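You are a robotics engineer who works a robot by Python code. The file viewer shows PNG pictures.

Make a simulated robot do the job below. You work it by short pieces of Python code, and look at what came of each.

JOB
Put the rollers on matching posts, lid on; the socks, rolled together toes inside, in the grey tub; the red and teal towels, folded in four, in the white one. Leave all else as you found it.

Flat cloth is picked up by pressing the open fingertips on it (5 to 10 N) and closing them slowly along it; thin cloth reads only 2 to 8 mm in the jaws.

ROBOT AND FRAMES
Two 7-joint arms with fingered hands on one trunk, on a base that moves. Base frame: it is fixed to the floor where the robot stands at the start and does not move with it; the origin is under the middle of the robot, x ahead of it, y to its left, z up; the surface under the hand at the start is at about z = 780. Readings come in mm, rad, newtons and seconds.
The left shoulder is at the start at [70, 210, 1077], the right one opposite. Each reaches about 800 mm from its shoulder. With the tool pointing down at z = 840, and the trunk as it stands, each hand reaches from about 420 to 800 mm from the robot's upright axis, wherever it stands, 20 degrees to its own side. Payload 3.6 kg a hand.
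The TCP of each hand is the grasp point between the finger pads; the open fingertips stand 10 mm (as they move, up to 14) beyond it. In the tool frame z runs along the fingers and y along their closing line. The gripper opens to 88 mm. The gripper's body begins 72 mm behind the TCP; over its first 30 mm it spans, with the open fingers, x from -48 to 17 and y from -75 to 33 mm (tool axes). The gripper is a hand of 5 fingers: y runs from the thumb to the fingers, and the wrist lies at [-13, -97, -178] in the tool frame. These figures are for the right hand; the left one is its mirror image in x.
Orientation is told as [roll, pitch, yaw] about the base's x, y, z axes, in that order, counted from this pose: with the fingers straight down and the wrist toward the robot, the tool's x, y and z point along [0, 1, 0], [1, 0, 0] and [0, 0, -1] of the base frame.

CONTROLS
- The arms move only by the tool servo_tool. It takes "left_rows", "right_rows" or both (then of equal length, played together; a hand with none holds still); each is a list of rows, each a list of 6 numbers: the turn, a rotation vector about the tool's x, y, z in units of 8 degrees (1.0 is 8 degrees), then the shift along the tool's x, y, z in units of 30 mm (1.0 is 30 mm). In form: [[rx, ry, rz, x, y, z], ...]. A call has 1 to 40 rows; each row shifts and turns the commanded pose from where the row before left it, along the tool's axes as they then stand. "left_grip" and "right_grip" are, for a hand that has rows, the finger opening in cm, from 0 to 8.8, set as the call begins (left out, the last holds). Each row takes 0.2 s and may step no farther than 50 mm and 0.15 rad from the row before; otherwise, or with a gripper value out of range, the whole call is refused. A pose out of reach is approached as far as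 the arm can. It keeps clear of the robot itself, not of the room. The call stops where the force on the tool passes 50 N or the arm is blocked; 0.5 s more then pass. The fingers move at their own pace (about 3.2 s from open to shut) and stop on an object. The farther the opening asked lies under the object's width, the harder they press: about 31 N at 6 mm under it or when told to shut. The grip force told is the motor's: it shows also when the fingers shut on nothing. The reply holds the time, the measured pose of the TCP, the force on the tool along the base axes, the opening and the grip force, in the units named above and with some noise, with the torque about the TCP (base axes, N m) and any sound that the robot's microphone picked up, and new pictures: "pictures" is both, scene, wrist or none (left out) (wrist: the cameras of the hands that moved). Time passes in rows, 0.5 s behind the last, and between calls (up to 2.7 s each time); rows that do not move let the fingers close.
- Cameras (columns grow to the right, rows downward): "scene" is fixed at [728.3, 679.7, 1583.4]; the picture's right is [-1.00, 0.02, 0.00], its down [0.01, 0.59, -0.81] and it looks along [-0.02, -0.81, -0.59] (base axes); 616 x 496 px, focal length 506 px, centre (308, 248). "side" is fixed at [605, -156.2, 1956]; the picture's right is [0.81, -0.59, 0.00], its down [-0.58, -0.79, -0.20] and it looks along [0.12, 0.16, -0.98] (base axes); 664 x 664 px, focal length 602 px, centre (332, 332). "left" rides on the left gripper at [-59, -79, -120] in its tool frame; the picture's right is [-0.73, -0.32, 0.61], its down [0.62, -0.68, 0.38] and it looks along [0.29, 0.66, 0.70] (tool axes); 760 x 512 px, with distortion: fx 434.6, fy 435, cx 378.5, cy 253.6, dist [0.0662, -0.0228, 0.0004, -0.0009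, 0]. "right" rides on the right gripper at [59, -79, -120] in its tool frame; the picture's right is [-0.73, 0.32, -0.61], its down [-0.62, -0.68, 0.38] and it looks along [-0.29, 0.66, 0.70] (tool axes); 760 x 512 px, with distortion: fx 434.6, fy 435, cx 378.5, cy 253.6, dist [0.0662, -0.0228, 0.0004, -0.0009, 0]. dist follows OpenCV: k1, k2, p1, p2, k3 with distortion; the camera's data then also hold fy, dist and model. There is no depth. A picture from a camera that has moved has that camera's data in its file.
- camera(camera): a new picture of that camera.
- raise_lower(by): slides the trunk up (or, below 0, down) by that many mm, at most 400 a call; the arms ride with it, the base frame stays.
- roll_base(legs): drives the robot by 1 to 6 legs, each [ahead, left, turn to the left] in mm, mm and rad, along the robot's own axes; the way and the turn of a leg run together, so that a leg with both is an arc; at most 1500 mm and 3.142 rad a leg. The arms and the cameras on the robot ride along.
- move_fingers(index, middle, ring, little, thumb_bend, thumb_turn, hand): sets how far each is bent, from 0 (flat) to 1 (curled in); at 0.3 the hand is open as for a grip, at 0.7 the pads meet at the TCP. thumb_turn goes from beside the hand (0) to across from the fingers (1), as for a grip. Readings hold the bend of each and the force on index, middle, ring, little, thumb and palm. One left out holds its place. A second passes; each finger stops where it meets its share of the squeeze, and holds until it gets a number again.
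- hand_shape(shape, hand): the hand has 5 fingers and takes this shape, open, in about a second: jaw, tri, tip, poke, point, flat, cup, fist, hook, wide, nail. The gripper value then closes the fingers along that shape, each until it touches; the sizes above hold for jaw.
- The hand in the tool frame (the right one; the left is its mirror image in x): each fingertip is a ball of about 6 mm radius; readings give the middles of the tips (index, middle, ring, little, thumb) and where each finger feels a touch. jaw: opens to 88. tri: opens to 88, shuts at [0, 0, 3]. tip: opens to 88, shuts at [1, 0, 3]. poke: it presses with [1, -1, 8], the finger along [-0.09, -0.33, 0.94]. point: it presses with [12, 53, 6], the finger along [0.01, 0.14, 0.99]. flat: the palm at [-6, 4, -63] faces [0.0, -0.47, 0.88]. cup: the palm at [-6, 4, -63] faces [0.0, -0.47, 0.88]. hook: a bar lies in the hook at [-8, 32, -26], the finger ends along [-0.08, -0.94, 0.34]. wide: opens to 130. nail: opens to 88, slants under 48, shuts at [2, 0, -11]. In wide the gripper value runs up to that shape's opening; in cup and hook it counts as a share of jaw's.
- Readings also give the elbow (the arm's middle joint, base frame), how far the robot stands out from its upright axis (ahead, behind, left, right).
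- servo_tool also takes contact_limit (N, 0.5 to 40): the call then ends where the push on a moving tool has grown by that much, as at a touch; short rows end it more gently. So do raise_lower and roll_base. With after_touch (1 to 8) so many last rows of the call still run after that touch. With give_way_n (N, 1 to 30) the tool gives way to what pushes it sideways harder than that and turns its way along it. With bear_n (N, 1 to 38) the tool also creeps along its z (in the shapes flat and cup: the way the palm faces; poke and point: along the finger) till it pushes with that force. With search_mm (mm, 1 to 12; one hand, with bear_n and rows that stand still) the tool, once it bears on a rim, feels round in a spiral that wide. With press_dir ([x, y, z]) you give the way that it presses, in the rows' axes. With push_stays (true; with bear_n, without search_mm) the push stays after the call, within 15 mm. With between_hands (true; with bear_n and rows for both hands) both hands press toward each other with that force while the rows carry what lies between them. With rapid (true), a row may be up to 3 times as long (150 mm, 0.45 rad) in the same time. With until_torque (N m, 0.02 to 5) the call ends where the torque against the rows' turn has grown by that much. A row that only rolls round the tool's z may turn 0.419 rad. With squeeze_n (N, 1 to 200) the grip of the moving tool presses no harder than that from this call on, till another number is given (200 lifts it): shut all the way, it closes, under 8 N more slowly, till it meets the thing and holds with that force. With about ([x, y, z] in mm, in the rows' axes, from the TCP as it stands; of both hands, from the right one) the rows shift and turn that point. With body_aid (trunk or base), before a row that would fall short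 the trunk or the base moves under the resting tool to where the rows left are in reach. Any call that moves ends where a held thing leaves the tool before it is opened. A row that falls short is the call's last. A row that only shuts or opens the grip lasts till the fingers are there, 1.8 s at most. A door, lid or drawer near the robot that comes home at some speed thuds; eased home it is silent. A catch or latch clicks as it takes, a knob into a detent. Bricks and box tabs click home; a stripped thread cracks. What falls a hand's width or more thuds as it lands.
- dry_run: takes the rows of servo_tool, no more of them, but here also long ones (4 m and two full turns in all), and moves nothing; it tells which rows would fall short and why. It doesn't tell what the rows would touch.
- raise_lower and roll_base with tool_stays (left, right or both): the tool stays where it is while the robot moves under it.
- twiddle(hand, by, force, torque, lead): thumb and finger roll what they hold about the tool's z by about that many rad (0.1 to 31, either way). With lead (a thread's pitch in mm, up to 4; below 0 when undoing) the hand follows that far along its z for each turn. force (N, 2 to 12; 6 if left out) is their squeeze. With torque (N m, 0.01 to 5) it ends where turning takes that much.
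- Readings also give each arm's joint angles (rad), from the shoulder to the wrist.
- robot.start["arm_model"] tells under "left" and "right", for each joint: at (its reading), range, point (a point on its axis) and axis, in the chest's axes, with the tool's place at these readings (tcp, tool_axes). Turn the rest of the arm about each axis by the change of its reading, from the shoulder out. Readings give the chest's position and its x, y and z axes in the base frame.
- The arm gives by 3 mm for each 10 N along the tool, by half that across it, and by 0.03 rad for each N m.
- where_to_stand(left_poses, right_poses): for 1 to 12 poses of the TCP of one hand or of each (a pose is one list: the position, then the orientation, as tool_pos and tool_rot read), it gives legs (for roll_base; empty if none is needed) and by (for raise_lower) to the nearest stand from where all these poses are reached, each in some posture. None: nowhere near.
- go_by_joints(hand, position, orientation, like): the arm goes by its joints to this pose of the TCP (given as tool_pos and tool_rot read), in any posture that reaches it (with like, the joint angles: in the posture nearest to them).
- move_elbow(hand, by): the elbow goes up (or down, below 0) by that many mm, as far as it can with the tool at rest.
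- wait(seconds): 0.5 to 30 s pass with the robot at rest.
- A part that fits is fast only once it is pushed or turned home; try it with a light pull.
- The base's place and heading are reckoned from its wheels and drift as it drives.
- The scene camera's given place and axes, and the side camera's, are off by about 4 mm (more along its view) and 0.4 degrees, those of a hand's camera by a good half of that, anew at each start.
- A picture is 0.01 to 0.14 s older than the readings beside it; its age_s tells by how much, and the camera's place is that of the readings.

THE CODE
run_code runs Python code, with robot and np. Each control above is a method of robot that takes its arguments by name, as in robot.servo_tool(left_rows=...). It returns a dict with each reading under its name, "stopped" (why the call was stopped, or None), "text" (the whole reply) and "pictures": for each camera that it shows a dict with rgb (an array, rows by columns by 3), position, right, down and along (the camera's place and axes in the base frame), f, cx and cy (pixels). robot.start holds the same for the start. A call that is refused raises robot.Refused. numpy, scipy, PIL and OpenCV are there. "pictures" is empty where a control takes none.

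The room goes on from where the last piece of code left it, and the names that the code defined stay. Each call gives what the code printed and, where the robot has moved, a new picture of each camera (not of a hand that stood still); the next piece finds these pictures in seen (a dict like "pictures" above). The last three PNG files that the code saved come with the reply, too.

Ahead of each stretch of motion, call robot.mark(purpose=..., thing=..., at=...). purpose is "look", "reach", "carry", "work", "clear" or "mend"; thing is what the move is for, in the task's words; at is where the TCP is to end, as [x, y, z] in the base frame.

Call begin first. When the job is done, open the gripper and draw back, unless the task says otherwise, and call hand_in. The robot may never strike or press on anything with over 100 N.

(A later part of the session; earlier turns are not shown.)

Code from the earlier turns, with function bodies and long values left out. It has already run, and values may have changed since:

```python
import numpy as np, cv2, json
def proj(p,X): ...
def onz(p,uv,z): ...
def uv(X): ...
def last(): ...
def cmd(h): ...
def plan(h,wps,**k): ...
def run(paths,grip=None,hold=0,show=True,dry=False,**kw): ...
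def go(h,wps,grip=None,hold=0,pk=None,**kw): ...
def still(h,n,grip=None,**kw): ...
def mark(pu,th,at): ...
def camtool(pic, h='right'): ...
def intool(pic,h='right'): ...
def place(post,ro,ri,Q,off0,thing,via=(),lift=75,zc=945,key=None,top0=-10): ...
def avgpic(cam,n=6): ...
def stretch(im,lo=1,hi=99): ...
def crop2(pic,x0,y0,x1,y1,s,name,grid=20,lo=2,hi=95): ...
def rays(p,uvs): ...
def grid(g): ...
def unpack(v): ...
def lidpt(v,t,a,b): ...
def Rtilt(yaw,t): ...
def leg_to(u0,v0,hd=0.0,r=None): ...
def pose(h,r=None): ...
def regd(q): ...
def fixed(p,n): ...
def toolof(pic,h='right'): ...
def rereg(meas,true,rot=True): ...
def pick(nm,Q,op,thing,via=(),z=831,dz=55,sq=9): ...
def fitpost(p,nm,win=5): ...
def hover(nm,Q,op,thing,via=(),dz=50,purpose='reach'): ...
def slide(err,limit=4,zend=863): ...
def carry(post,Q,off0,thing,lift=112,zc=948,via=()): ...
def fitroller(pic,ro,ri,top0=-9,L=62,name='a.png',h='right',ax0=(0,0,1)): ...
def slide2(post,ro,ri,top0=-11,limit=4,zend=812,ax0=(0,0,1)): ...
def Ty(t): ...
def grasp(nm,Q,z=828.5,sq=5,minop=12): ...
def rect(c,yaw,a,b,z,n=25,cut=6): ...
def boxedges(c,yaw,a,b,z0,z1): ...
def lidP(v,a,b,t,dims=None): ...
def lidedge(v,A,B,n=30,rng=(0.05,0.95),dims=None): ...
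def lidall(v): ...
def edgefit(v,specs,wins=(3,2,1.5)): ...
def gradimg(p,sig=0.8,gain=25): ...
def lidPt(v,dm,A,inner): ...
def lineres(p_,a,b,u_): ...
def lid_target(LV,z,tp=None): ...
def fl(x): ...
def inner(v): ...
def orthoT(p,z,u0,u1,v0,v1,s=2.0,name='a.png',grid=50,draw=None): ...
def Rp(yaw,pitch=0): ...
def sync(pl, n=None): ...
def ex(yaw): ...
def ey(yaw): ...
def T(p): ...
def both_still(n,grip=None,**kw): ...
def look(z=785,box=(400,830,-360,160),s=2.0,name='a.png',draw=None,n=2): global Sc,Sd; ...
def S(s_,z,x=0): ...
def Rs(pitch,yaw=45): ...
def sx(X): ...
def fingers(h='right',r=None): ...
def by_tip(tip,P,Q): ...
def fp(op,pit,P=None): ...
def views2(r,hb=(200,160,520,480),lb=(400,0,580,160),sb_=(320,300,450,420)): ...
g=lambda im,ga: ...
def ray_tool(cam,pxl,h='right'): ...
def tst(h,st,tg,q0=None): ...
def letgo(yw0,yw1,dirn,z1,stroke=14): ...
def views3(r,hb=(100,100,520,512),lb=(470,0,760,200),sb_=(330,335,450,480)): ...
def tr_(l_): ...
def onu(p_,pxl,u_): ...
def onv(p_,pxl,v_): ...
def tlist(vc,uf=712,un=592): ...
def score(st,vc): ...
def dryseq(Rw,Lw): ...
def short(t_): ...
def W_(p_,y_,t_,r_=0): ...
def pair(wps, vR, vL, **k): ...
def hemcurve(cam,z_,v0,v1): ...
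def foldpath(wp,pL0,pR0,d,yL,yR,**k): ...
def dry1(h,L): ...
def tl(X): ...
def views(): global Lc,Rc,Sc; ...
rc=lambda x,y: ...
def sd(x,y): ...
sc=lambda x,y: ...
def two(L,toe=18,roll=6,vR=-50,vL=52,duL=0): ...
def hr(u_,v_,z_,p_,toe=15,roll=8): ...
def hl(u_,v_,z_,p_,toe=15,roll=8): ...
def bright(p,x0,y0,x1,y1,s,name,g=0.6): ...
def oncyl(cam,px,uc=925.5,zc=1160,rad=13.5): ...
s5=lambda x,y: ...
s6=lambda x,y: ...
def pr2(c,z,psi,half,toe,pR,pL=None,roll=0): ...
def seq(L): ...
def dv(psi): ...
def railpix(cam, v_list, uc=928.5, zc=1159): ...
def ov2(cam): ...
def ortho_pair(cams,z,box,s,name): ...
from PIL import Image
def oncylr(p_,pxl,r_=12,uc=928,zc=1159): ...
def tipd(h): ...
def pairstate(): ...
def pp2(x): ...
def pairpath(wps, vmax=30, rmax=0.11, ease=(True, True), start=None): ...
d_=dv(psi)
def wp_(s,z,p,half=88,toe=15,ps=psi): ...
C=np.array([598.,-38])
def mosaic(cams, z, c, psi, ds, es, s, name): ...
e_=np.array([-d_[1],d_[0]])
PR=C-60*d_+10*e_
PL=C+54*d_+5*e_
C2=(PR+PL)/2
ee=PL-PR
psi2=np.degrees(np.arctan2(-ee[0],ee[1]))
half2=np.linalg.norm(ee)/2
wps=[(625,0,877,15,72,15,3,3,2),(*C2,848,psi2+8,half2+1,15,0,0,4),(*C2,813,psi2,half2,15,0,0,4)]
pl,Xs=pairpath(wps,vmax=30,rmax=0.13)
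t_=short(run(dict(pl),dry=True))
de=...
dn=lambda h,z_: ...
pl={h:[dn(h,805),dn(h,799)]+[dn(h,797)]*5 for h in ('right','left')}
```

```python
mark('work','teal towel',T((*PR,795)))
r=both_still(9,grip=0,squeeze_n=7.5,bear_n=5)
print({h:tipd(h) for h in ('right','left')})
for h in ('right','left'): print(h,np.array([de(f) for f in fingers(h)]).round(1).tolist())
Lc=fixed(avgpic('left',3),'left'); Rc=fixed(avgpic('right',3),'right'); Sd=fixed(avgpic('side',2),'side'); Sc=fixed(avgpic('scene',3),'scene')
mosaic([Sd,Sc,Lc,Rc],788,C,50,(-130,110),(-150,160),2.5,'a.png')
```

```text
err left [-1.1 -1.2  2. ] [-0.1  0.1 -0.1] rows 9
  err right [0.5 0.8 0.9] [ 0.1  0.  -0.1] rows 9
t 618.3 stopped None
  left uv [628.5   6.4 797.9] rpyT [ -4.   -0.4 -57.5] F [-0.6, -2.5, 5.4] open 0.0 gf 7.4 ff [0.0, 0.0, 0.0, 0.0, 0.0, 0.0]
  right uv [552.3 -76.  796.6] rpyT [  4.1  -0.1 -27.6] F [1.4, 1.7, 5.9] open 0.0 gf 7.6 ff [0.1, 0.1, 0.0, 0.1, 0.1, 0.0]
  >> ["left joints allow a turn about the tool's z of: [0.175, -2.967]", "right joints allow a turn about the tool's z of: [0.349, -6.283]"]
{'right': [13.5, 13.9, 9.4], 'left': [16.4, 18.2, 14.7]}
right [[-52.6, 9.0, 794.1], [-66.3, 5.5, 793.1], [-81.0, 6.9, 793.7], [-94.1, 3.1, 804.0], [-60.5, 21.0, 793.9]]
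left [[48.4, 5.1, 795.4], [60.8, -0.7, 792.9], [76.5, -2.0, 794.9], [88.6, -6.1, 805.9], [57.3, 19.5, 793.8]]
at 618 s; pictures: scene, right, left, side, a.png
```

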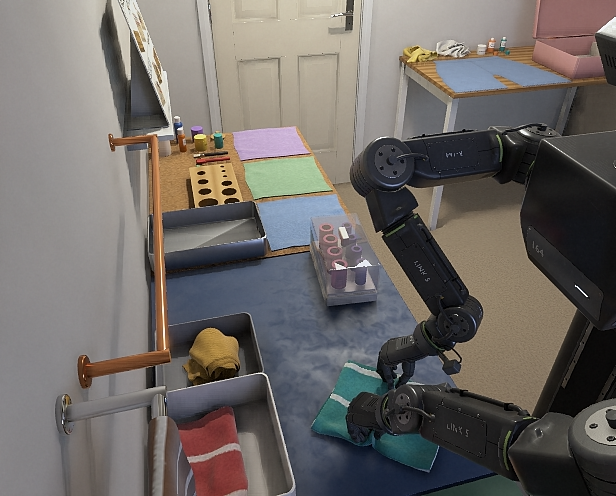

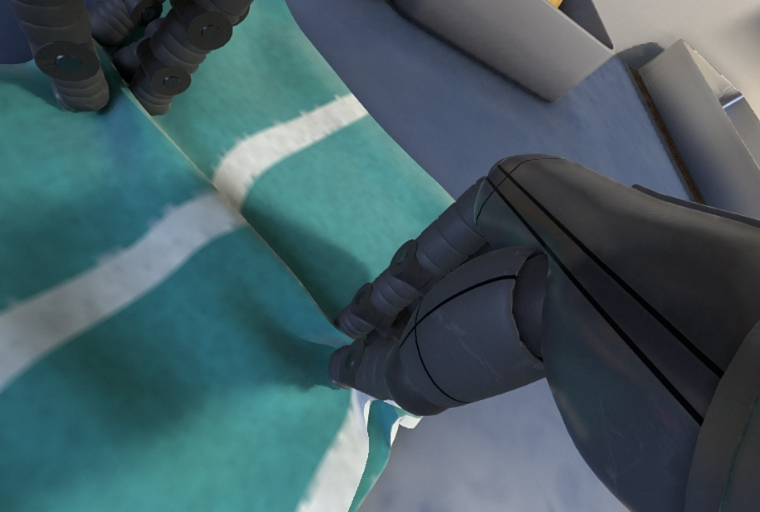

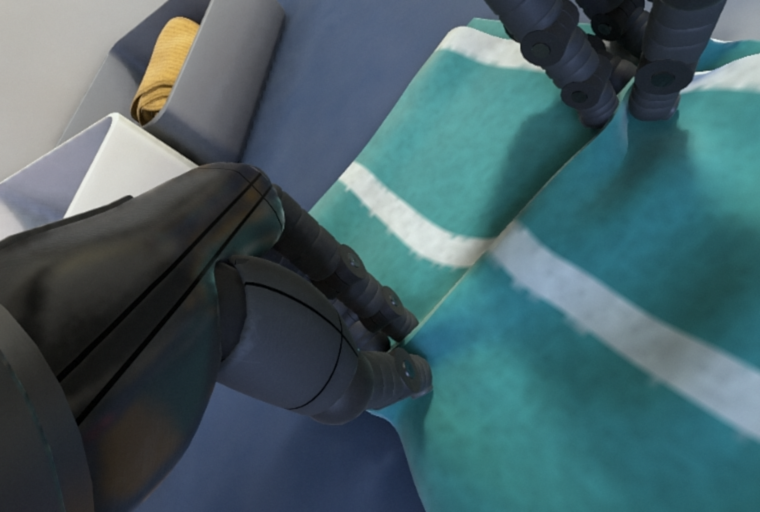

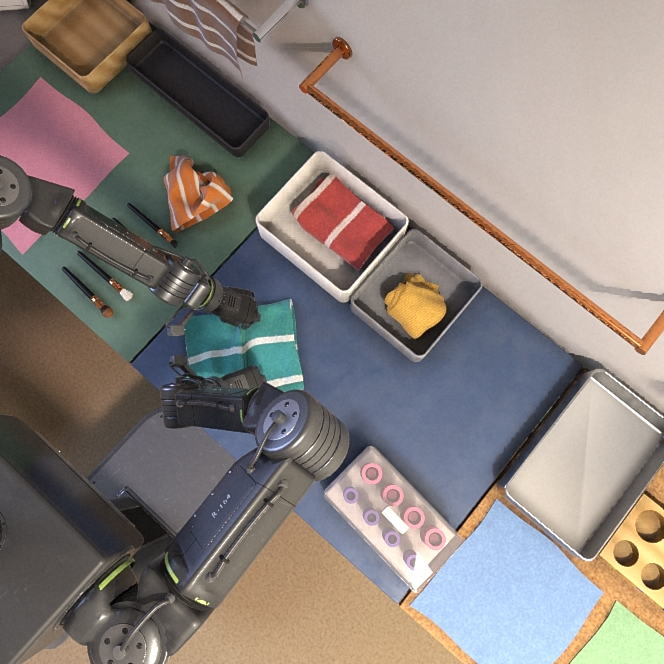

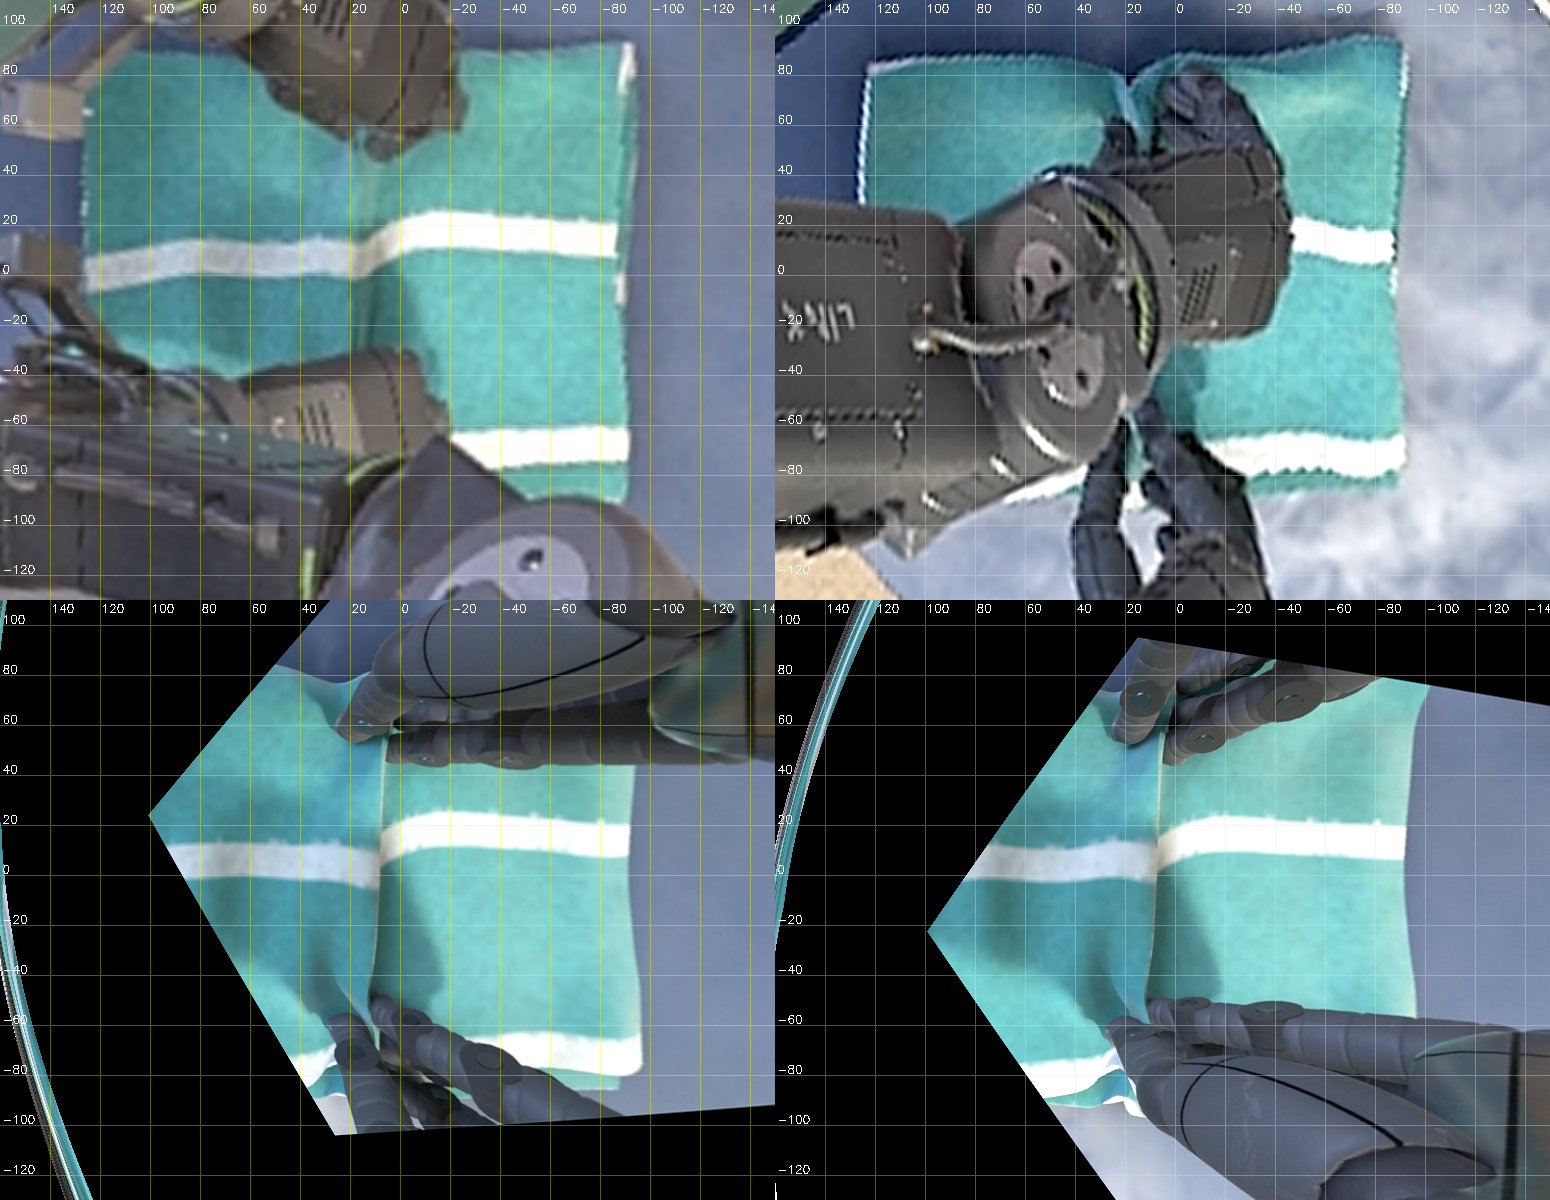

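```python
bright(Rc,270,270,470,470,5,'a.png',0.55); bright(Lc,540,0,760,170,5,'b.png',0.55); bright(Rc,0,0,240,170,5,'c.png',0.55)
for h in ('right','left'): print([l for l in last()['text'].split('\n') if l.startswith(h)])
```

```text
['right_tool_pos: [555.6, 57.5, 796.6]', 'right_tool_rot: [0.072, -0.002, -0.246]', 'right_ft_force: [1.4, 1.7, 5.9]', 'right_mean force: [1.46, 1.88, 4.97]', 'right_moment: [0.0, -0.03, -0.04]', 'right_opening: 0.0', 'right_grip_force: 7.6', 'right_shape: jaw', 'right_bend: [0.69, 0.71, 0.72, 0.72, 0.7, 1.0]', 'right_finger forces: [0.1, 0.1, 0.0, 0.1, 0.1, 0.0]', 'right_fingertips: [[5.2, 2.8, 2.9], [-8.9, 3.2, 2.9], [-22.9, -1.3, 1.3], [-35.8, -0.4, -10.0], [0.1, -10.7, 2.7]]', 'right_joint angles: [1.681, 0.04, -2.365, 2.098, 0.853, -1.412, 2.812]', 'right_elbow: [587.0, -110.0, 1175.0]', "right joints allow a turn about the tool's z of: [0.349, -6.283]"]
['left_tool_pos: [610.4, 155.4, 797.9]', 'left_tool_rot: [-0.07, -0.007, -0.768]', 'left_ft_force: [-0.6, -2.5, 5.4]', 'left_mean force: [-0.98, -3.04, 5.3]', 'left_moment: [-0.01, -0.06, 0.01]', 'left_opening: 0.0', 'left_grip_force: 7.4', 'left_shape: jaw', 'left_bend: [0.7, 0.7, 0.71, 0.72, 0.67, 1.0]', 'left_finger forces: [0.0, 0.0, 0.0, 0.0, 0.0, 0.0]', 'left_fingertips: [[-4.7, 1.6, 2.8], [9.0, 3.4, 4.4], [24.2, -0.1, 1.3], [36.1, 0.3, -10.5], [-0.5, -14.8, 4.0]]', 'left_joint angles: [1.595, 0.593, -2.234, 1.845, 0.969, -0.325, 0.686]', 'left_elbow: [419.0, 431.0, 1150.0]', "left joints allow a turn about the tool's z of: [0.175, -2.967]"]
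at 618 s; pictures: a.png, b.png, c.png
```

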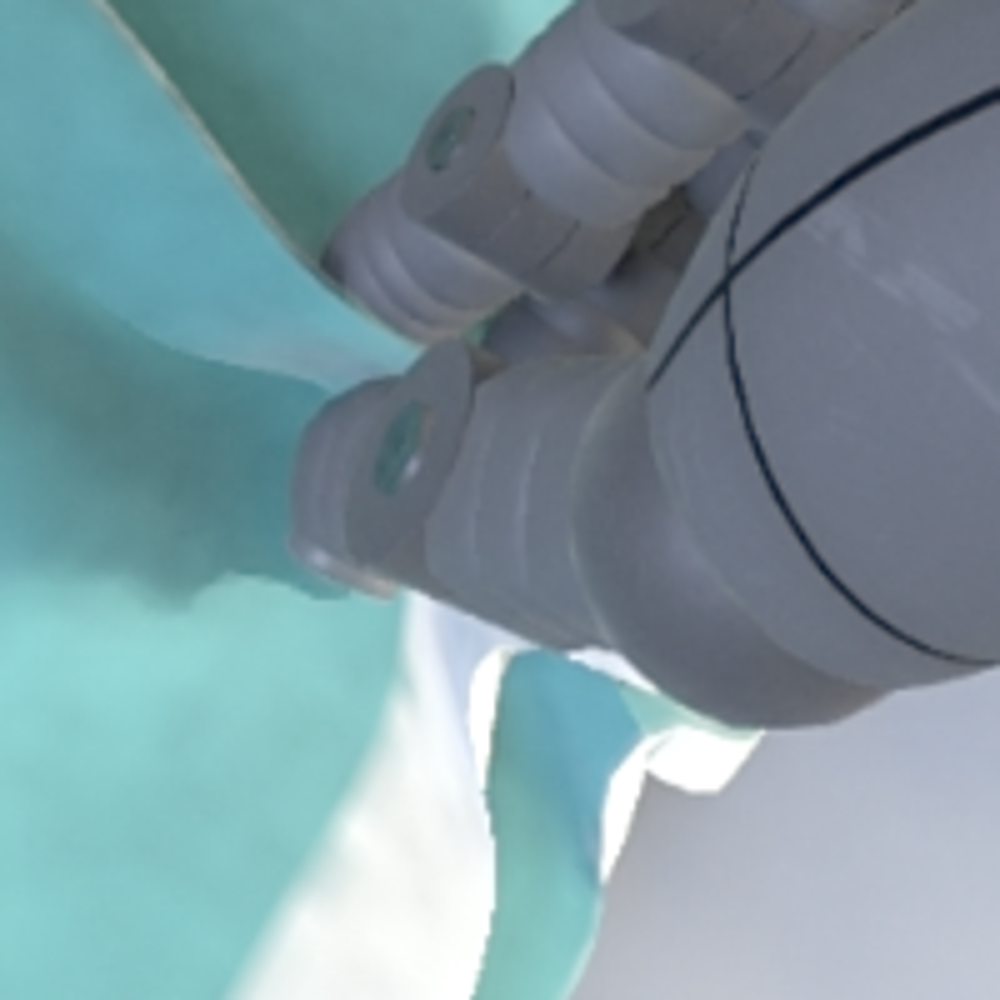

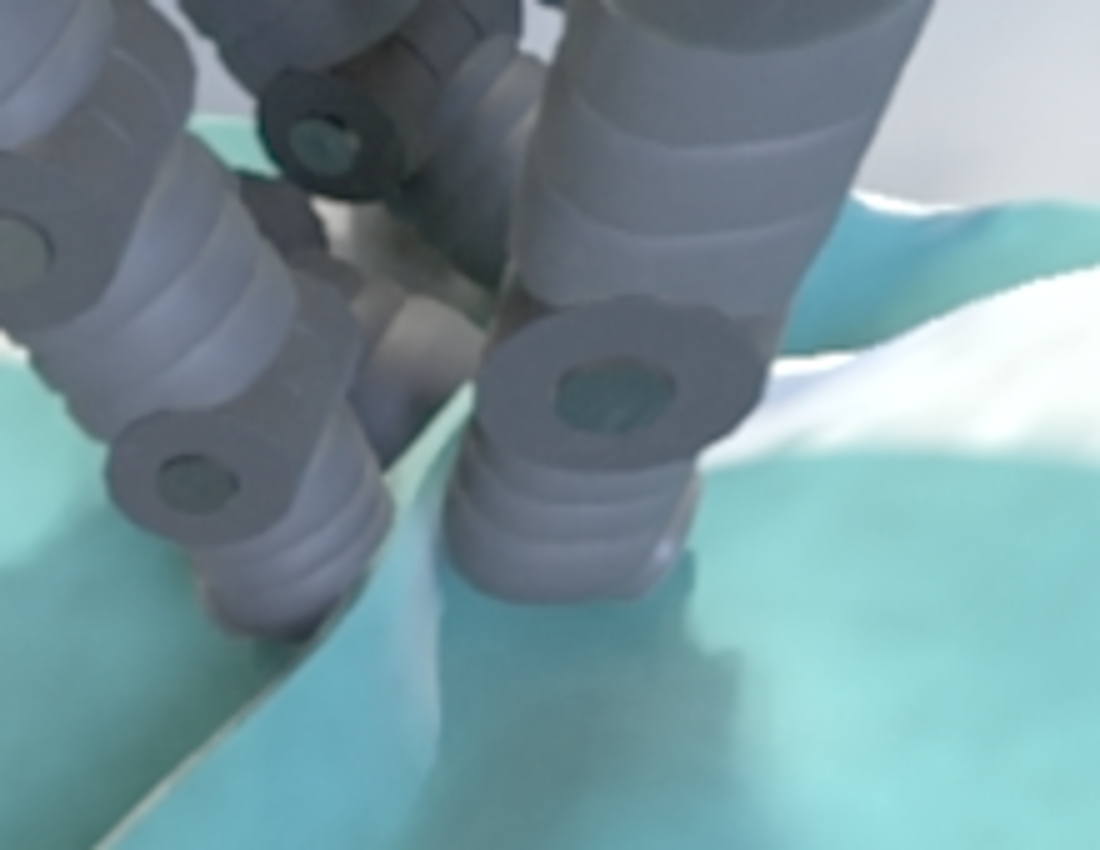

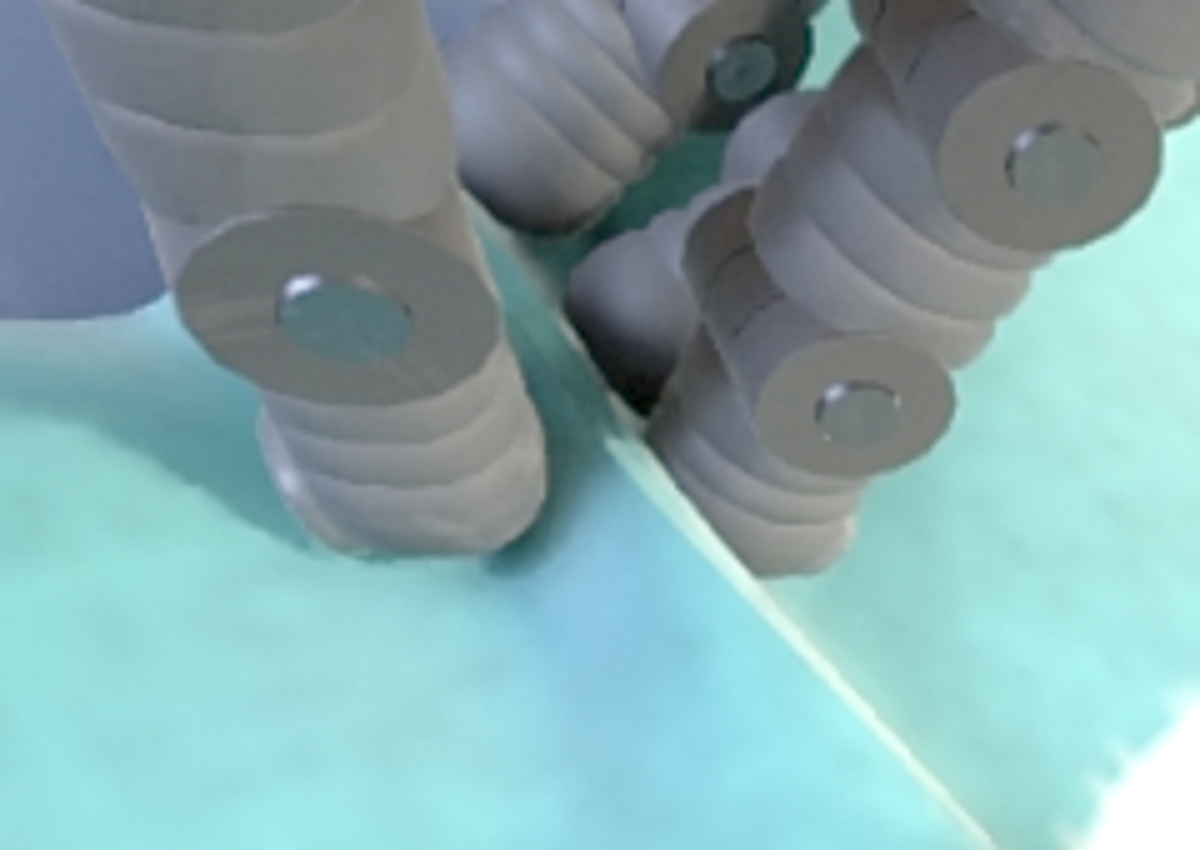

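```python
mark('work','teal towel',T((*PR,806)))
pl={h:[dn(h,800),dn(h,803),dn(h,806)] for h in ('right','left')}
r=run(pl,None)
print({h:tipd(h) for h in ('right','left')})
for h in ('right','left'): print(h,np.array([de(f) for f in fingers(h)]).round(1).tolist())
Lc=fixed(avgpic('left',3),'left'); Rc=fixed(avgpic('right',3),'right'); Sd=fixed(avgpic('side',2),'side'); Sc=fixed(avgpic('scene',3),'scene')
bright(Rc,270,270,470,500,4,'a.png',0.55); bright(Lc,540,0,760,170,4,'b.png',0.55); bright(Rc,0,0,240,170,4,'c.png',0.55)
```

```text
err right [ 0.5  0.5 -2.1] [ 0.  -0.  -0.1] rows 3
  err left [ 0.2  1.  -2.2] [0.1 0.1 0.1] rows 3
t 619.4 stopped None
  right uv [552.9 -75.7 803.9] rpyT [  4.1  -0.1 -27.7] F [1.2, 2.4, -0.5] open 0.0 gf 8.0 ff [0.0, 0.0, 0.0, 0.0, 0.0, 0.0]
  left uv [628.9   7.3 803.8] rpyT [ -4.   -0.3 -57.4] F [-1.8, -2.5, -0.2] open 0.0 gf 6.9 ff [0.0, 0.1, 0.1, 0.1, 0.0, 0.0]
  >> ["left joints allow a turn about the tool's z of: [0.0, -2.967]", "right joints allow a turn about the tool's z of: [0.349, -6.283]"]
{'right': [13.5, 13.9, 9.4], 'left': [16.4, 18.2, 14.7]}
right [[-51.9, 8.7, 801.4], [-65.6, 5.3, 800.4], [-80.3, 6.7, 801.0], [-93.5, 3.0, 811.3], [-59.8, 20.8, 801.2]]
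left [[49.4, 5.4, 801.3], [61.8, -0.4, 798.8], [77.3, -1.6, 800.8], [89.6, -5.8, 811.8], [58.2, 19.8, 799.8]]
at 620 s; pictures: scene, right, left, side, a.png, b.png, c.png
```

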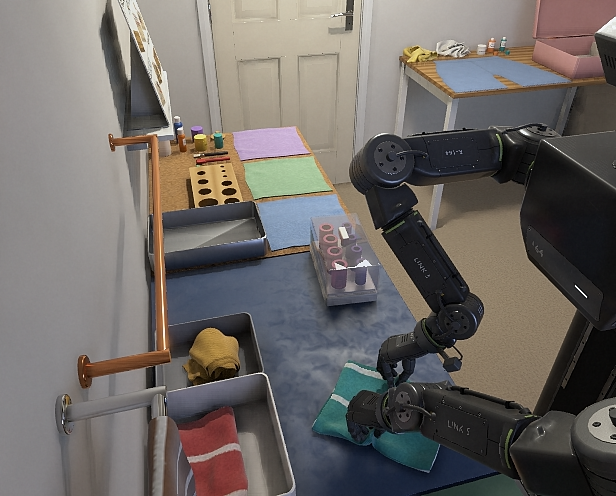

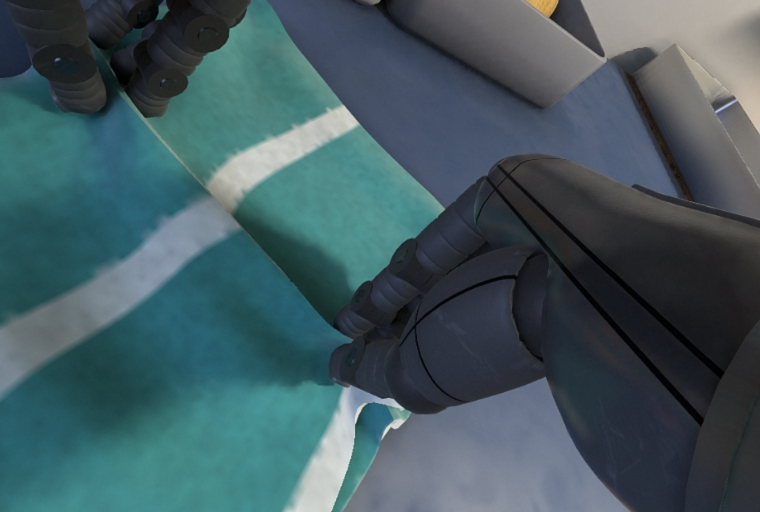

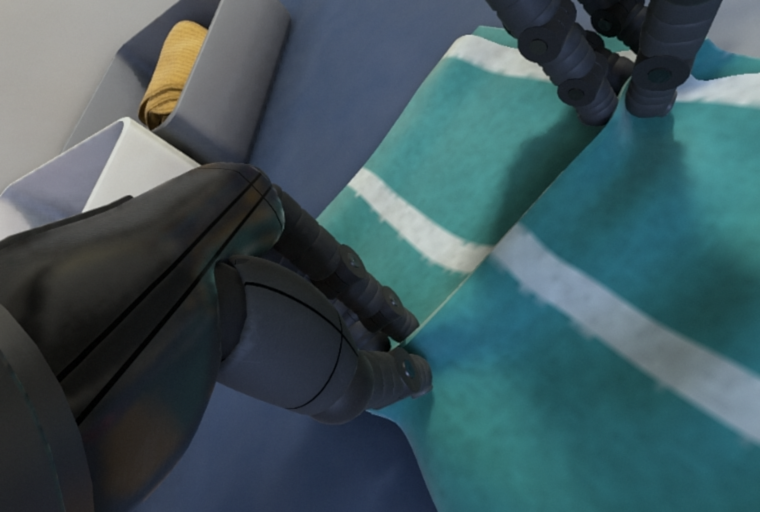

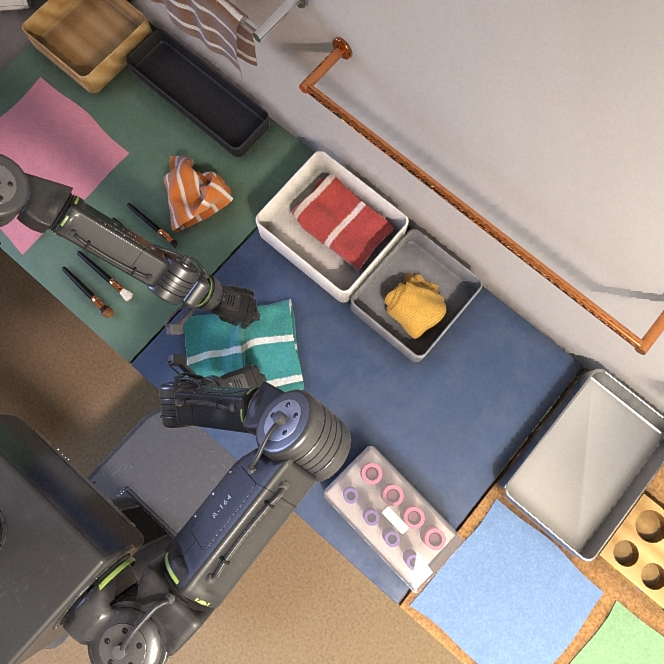

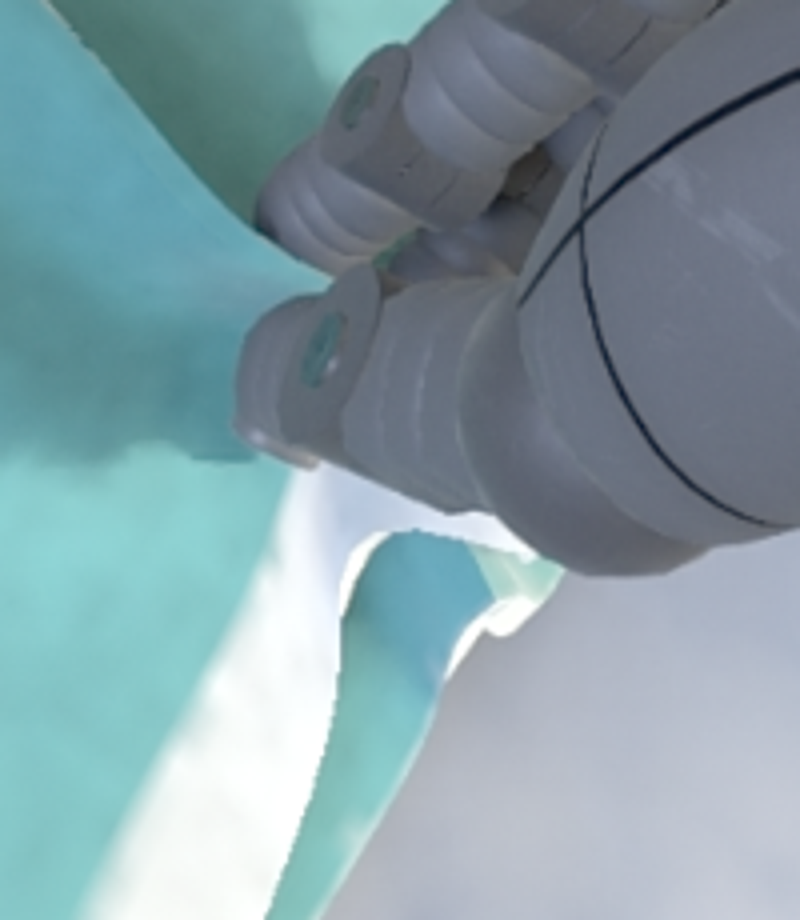

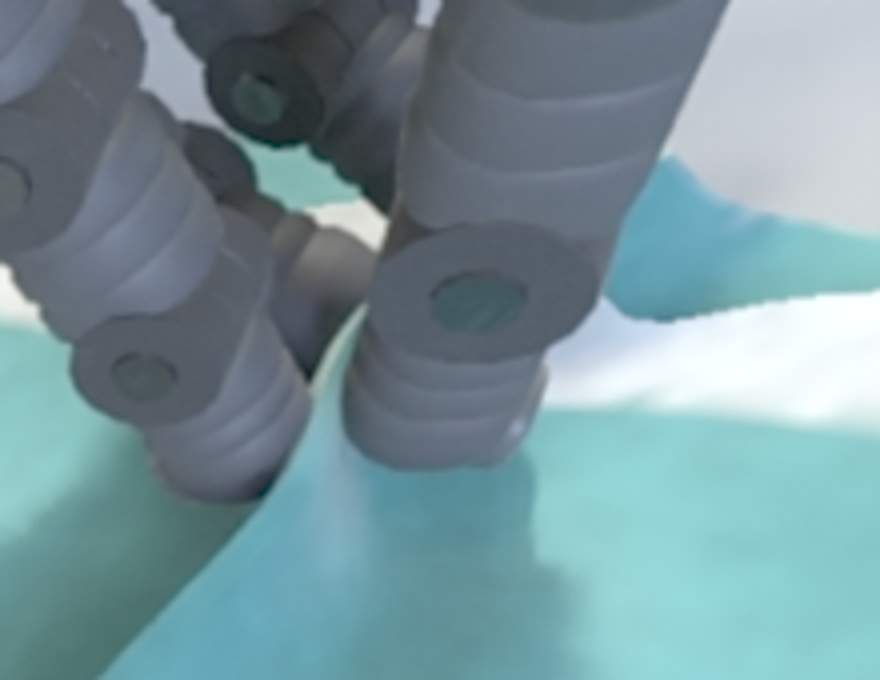

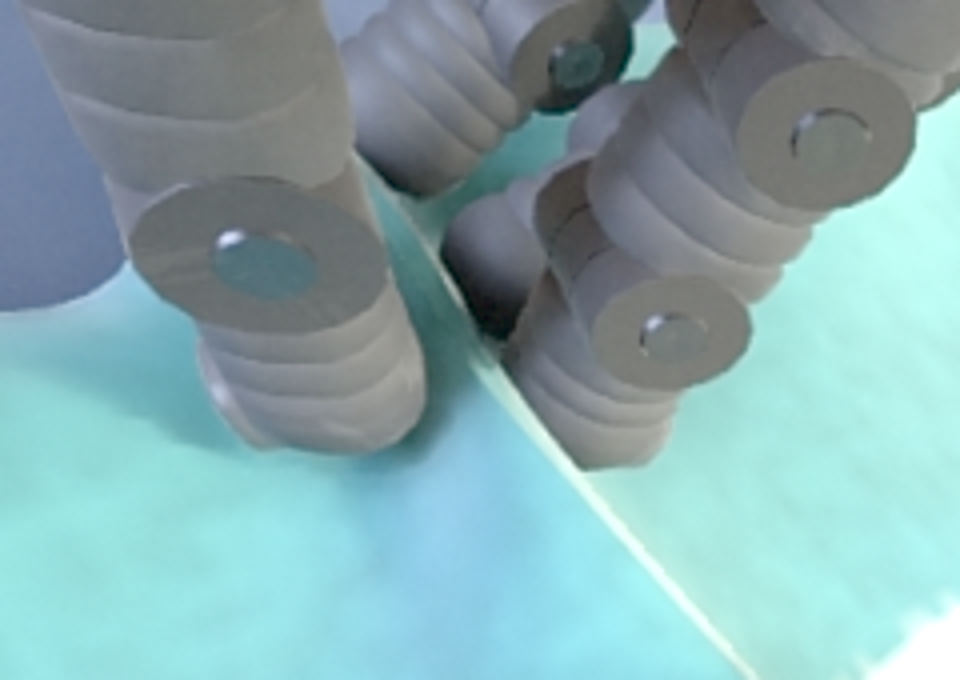

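```python
def ed(d,e,z): q=C+d*d_+e*e_; return T((q[0],q[1],z))
Rb=dict(Rc); Rb['position']=Rc['position']-T((0.6,0.3,7.3)); Lb=dict(Lc); Lb['position']=Lc['position']-T((0.4,0.9,5.9))
# crest of the lower layer's hem arch, before and after
for z_ in (788,792,796,800):
    X_=onz(Rb,(398,417),z_); print(z_,de(X_).round(1),'would now be at',proj(Rc,X_[None]).round(1),'and in L before',proj(Lb,X_[None]).round(1))
print('now',[de(onz(Rc,(392.5,420),z_)).round(1).tolist() for z_ in (788,792,796,800)])
Image.fromarray(np.hstack([seen['right']['rgb']])).crop((330,370,450,480)).resize((960,880),Image.BICUBIC).save('a.png')
Sd=fixed(avgpic('side',2),'side'); mosaic([Sd,Sc,Lc,Rc],788,C,50,(-130,110),(-150,160),2.5,'b.png')
```

```text
788 [-88.7  19.3 788. ] would now be at [[387.1 422.1]] and in L before [[704.   36.8]]
792 [-86.8  21.7 792. ] would now be at [[386.7 422.3]] and in L before [[707.8  32.5]]
796 [-85.   24.2 796. ] would now be at [[386.4 422.5]] and in L before [[711.9  28. ]]
800 [-83.2  26.6 800. ] would now be at [[386.  422.6]] and in L before [[716.2  23.1]]
now [[-90.1, 17.1, 788.0], [-88.3, 19.5, 792.0], [-86.5, 21.8, 796.0], [-84.7, 24.2, 800.0]]
at 620 s; pictures: a.png, b.png
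```

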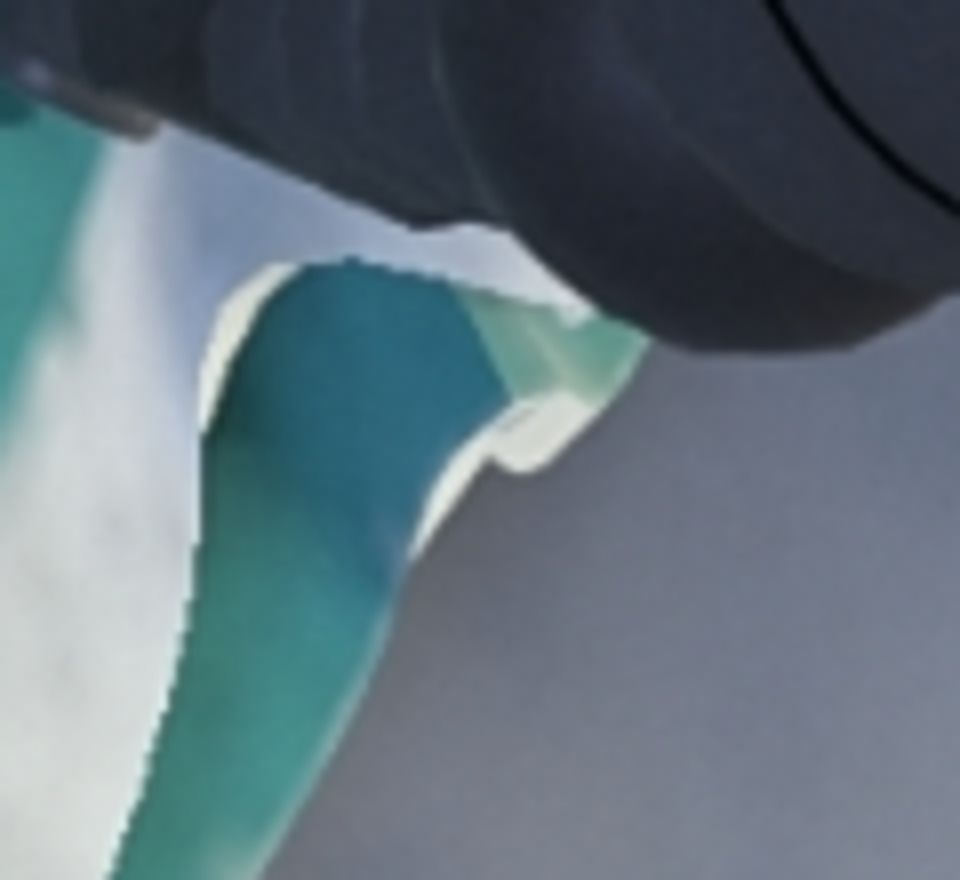

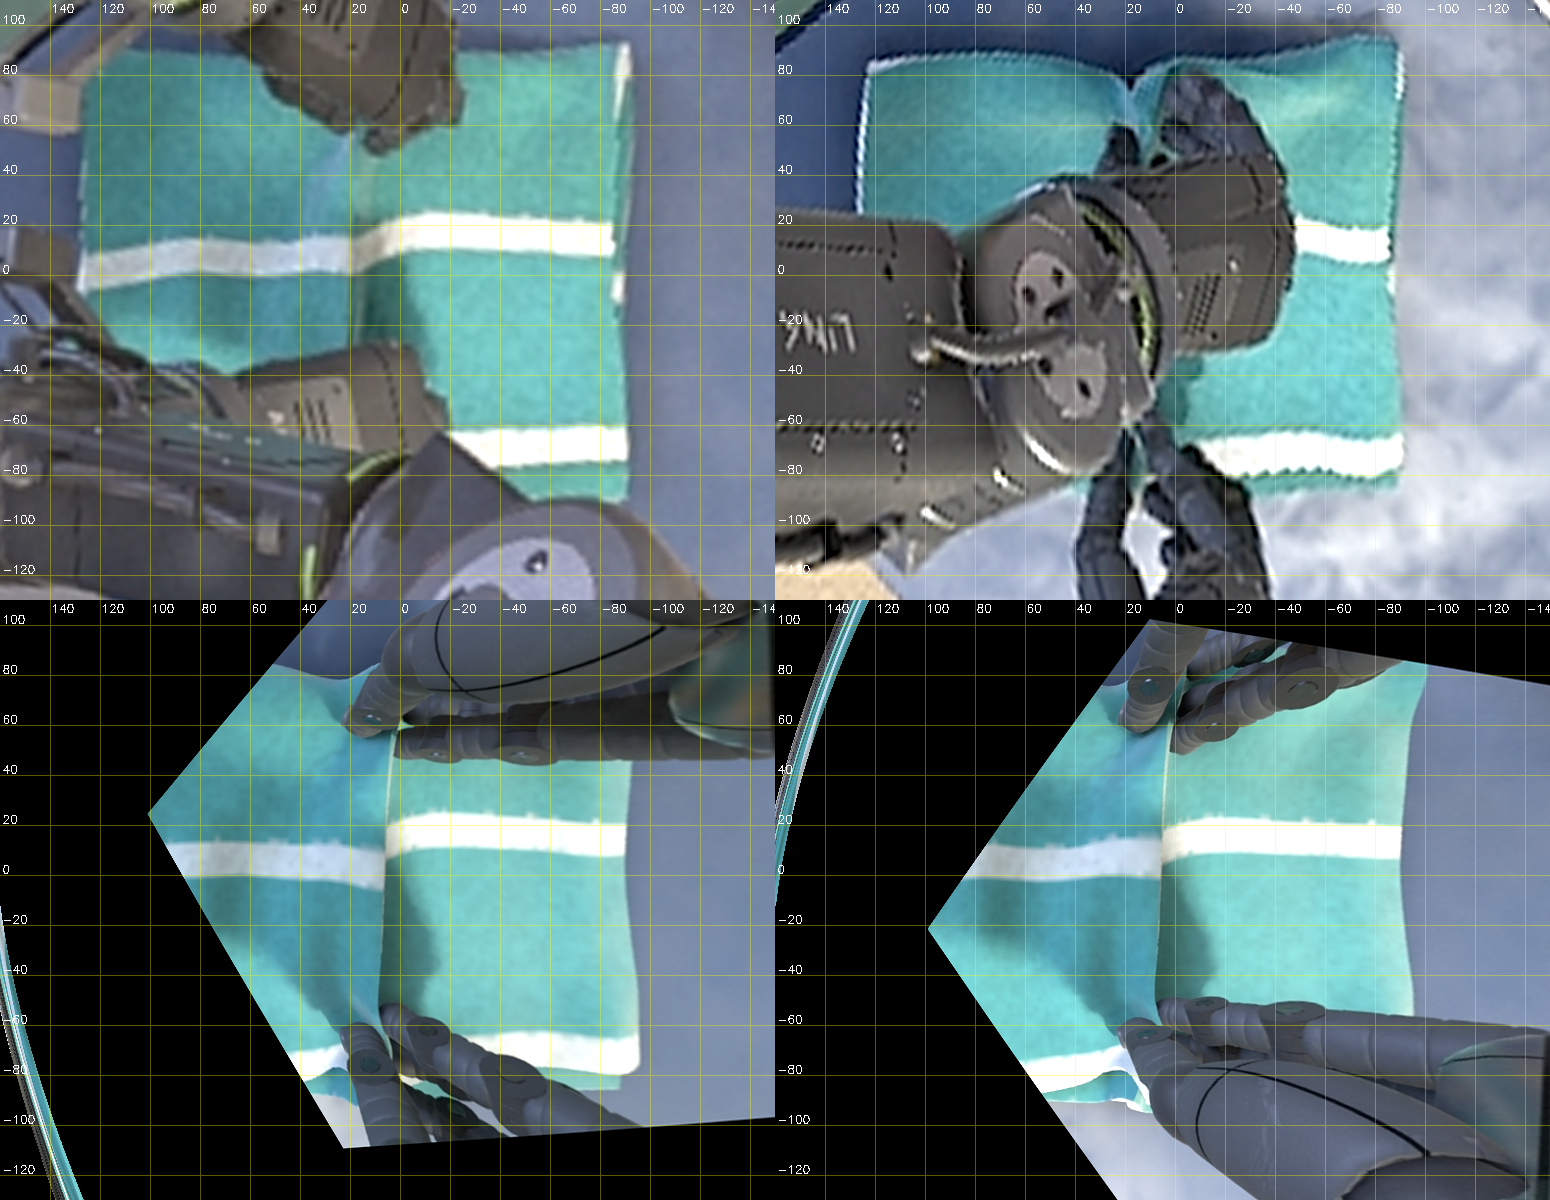

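```python
mark('mend','teal towel',T((*(C-59*d_+16*e_),795)))
PR=C-59*d_+16*e_; PL=C+53*d_+12.5*e_; C2=(PR+PL)/2; ee=PL-PR; psi2=np.degrees(np.arctan2(-ee[0],ee[1])); half2=np.linalg.norm(ee)/2
print(psi2,half2)
A_=lambda z_:pp2((*C2,z_,psi2,half2,15,-1.5,-1.5,4))
pl=seq([(cmd('right'),cmd('left'))]*3+[A_(806),A_(806)])
t_=short(run(dict(pl),dry=True)); print(t_)
if t_.startswith('every row'):
    r=run(pl,36)
    r=run(seq([A_(801)]+[A_(797)]*5),None,bear_n=6)
    for h in ('right','left'): print(h,np.array([de(f) for f in fingers(h)]).round(1).tolist())
    Lc=fixed(avgpic('left',3),'left'); Rc=fixed(avgpic('right',3),'right'); Sd=fixed(avgpic('side',2),'side'); Sc=fixed(avgpic('scene',3),'scene')
    mosaic([Sd,Sc,Lc,Rc],788,C,50,(-130,110),(-150,160),2.5,'a.png')
```

```text
-41.78991060824606 56.0273370775374
every row is in reach
  err right [-0.4  0.  -1.2] [-0.3 -0.  -0.2] rows 5
  err left [ 0.1  2.3 -2.4] [ 0.3  0.3 -0.1] rows 5
t 621.7 stopped None
  right uv [547.5 -72.8 804.8] rpyT [  3.7  -1.6 -27. ] F [0.2, 0.4, -0.1] open 36.3 gf 0.2 ff [0.1, 0.1, 0.0, 0.0, 0.0, 0.1]
  left uv [623.1  12.8 803.6] rpyT [ -4.   -1.  -56.9] F [0.2, -0.7, -0.4] open 36.6 gf 0.0 ff [0.1, 0.0, 0.1, 0.1, 0.1, 0.0]
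  >> ["left joints allow a turn about the tool's z of: [0.175, -2.967]", "right joints allow a turn about the tool's z of: [0.175, -6.283]"]
  err right [-0.5 -0.5 -1.3] [-0.3  0.1 -0.1] rows 6
  err left [ 0.2  1.6 -1.6] [ 0.3  0.1 -0.1] rows 6
t 623.6 stopped None
  right uv [547.2 -73.3 795.7] rpyT [  3.7  -1.5 -26.9] F [-0.6, 0.2, 7.2] open 34.6 gf 0.1 ff [0.0, 0.0, 0.0, 0.0, 0.0, 0.1]
  left uv [623.1  12.1 795.4] rpyT [ -3.9  -1.2 -56.9] F [-0.6, 0.9, 8.5] open 32.7 gf 0.0 ff [0.0, 0.1, 0.0, 0.0, 0.1, 0.0]
  >> ["left joints allow a turn about the tool's z of: [0.175, -2.967]", "right joints allow a turn about the tool's z of: [0.175, -6.283]"]
right [[-49.9, -6.6, 793.3], [-62.5, -9.2, 792.9], [-76.5, -11.6, 794.7], [-87.6, -17.1, 804.3], [-65.3, 40.4, 792.2]]
left [[42.6, -8.1, 791.7], [56.1, -12.2, 792.2], [68.9, -17.0, 794.9], [81.5, -22.6, 803.3], [61.5, 37.0, 791.8]]
at 624 s; pictures: scene, right, left, side, a.png
```

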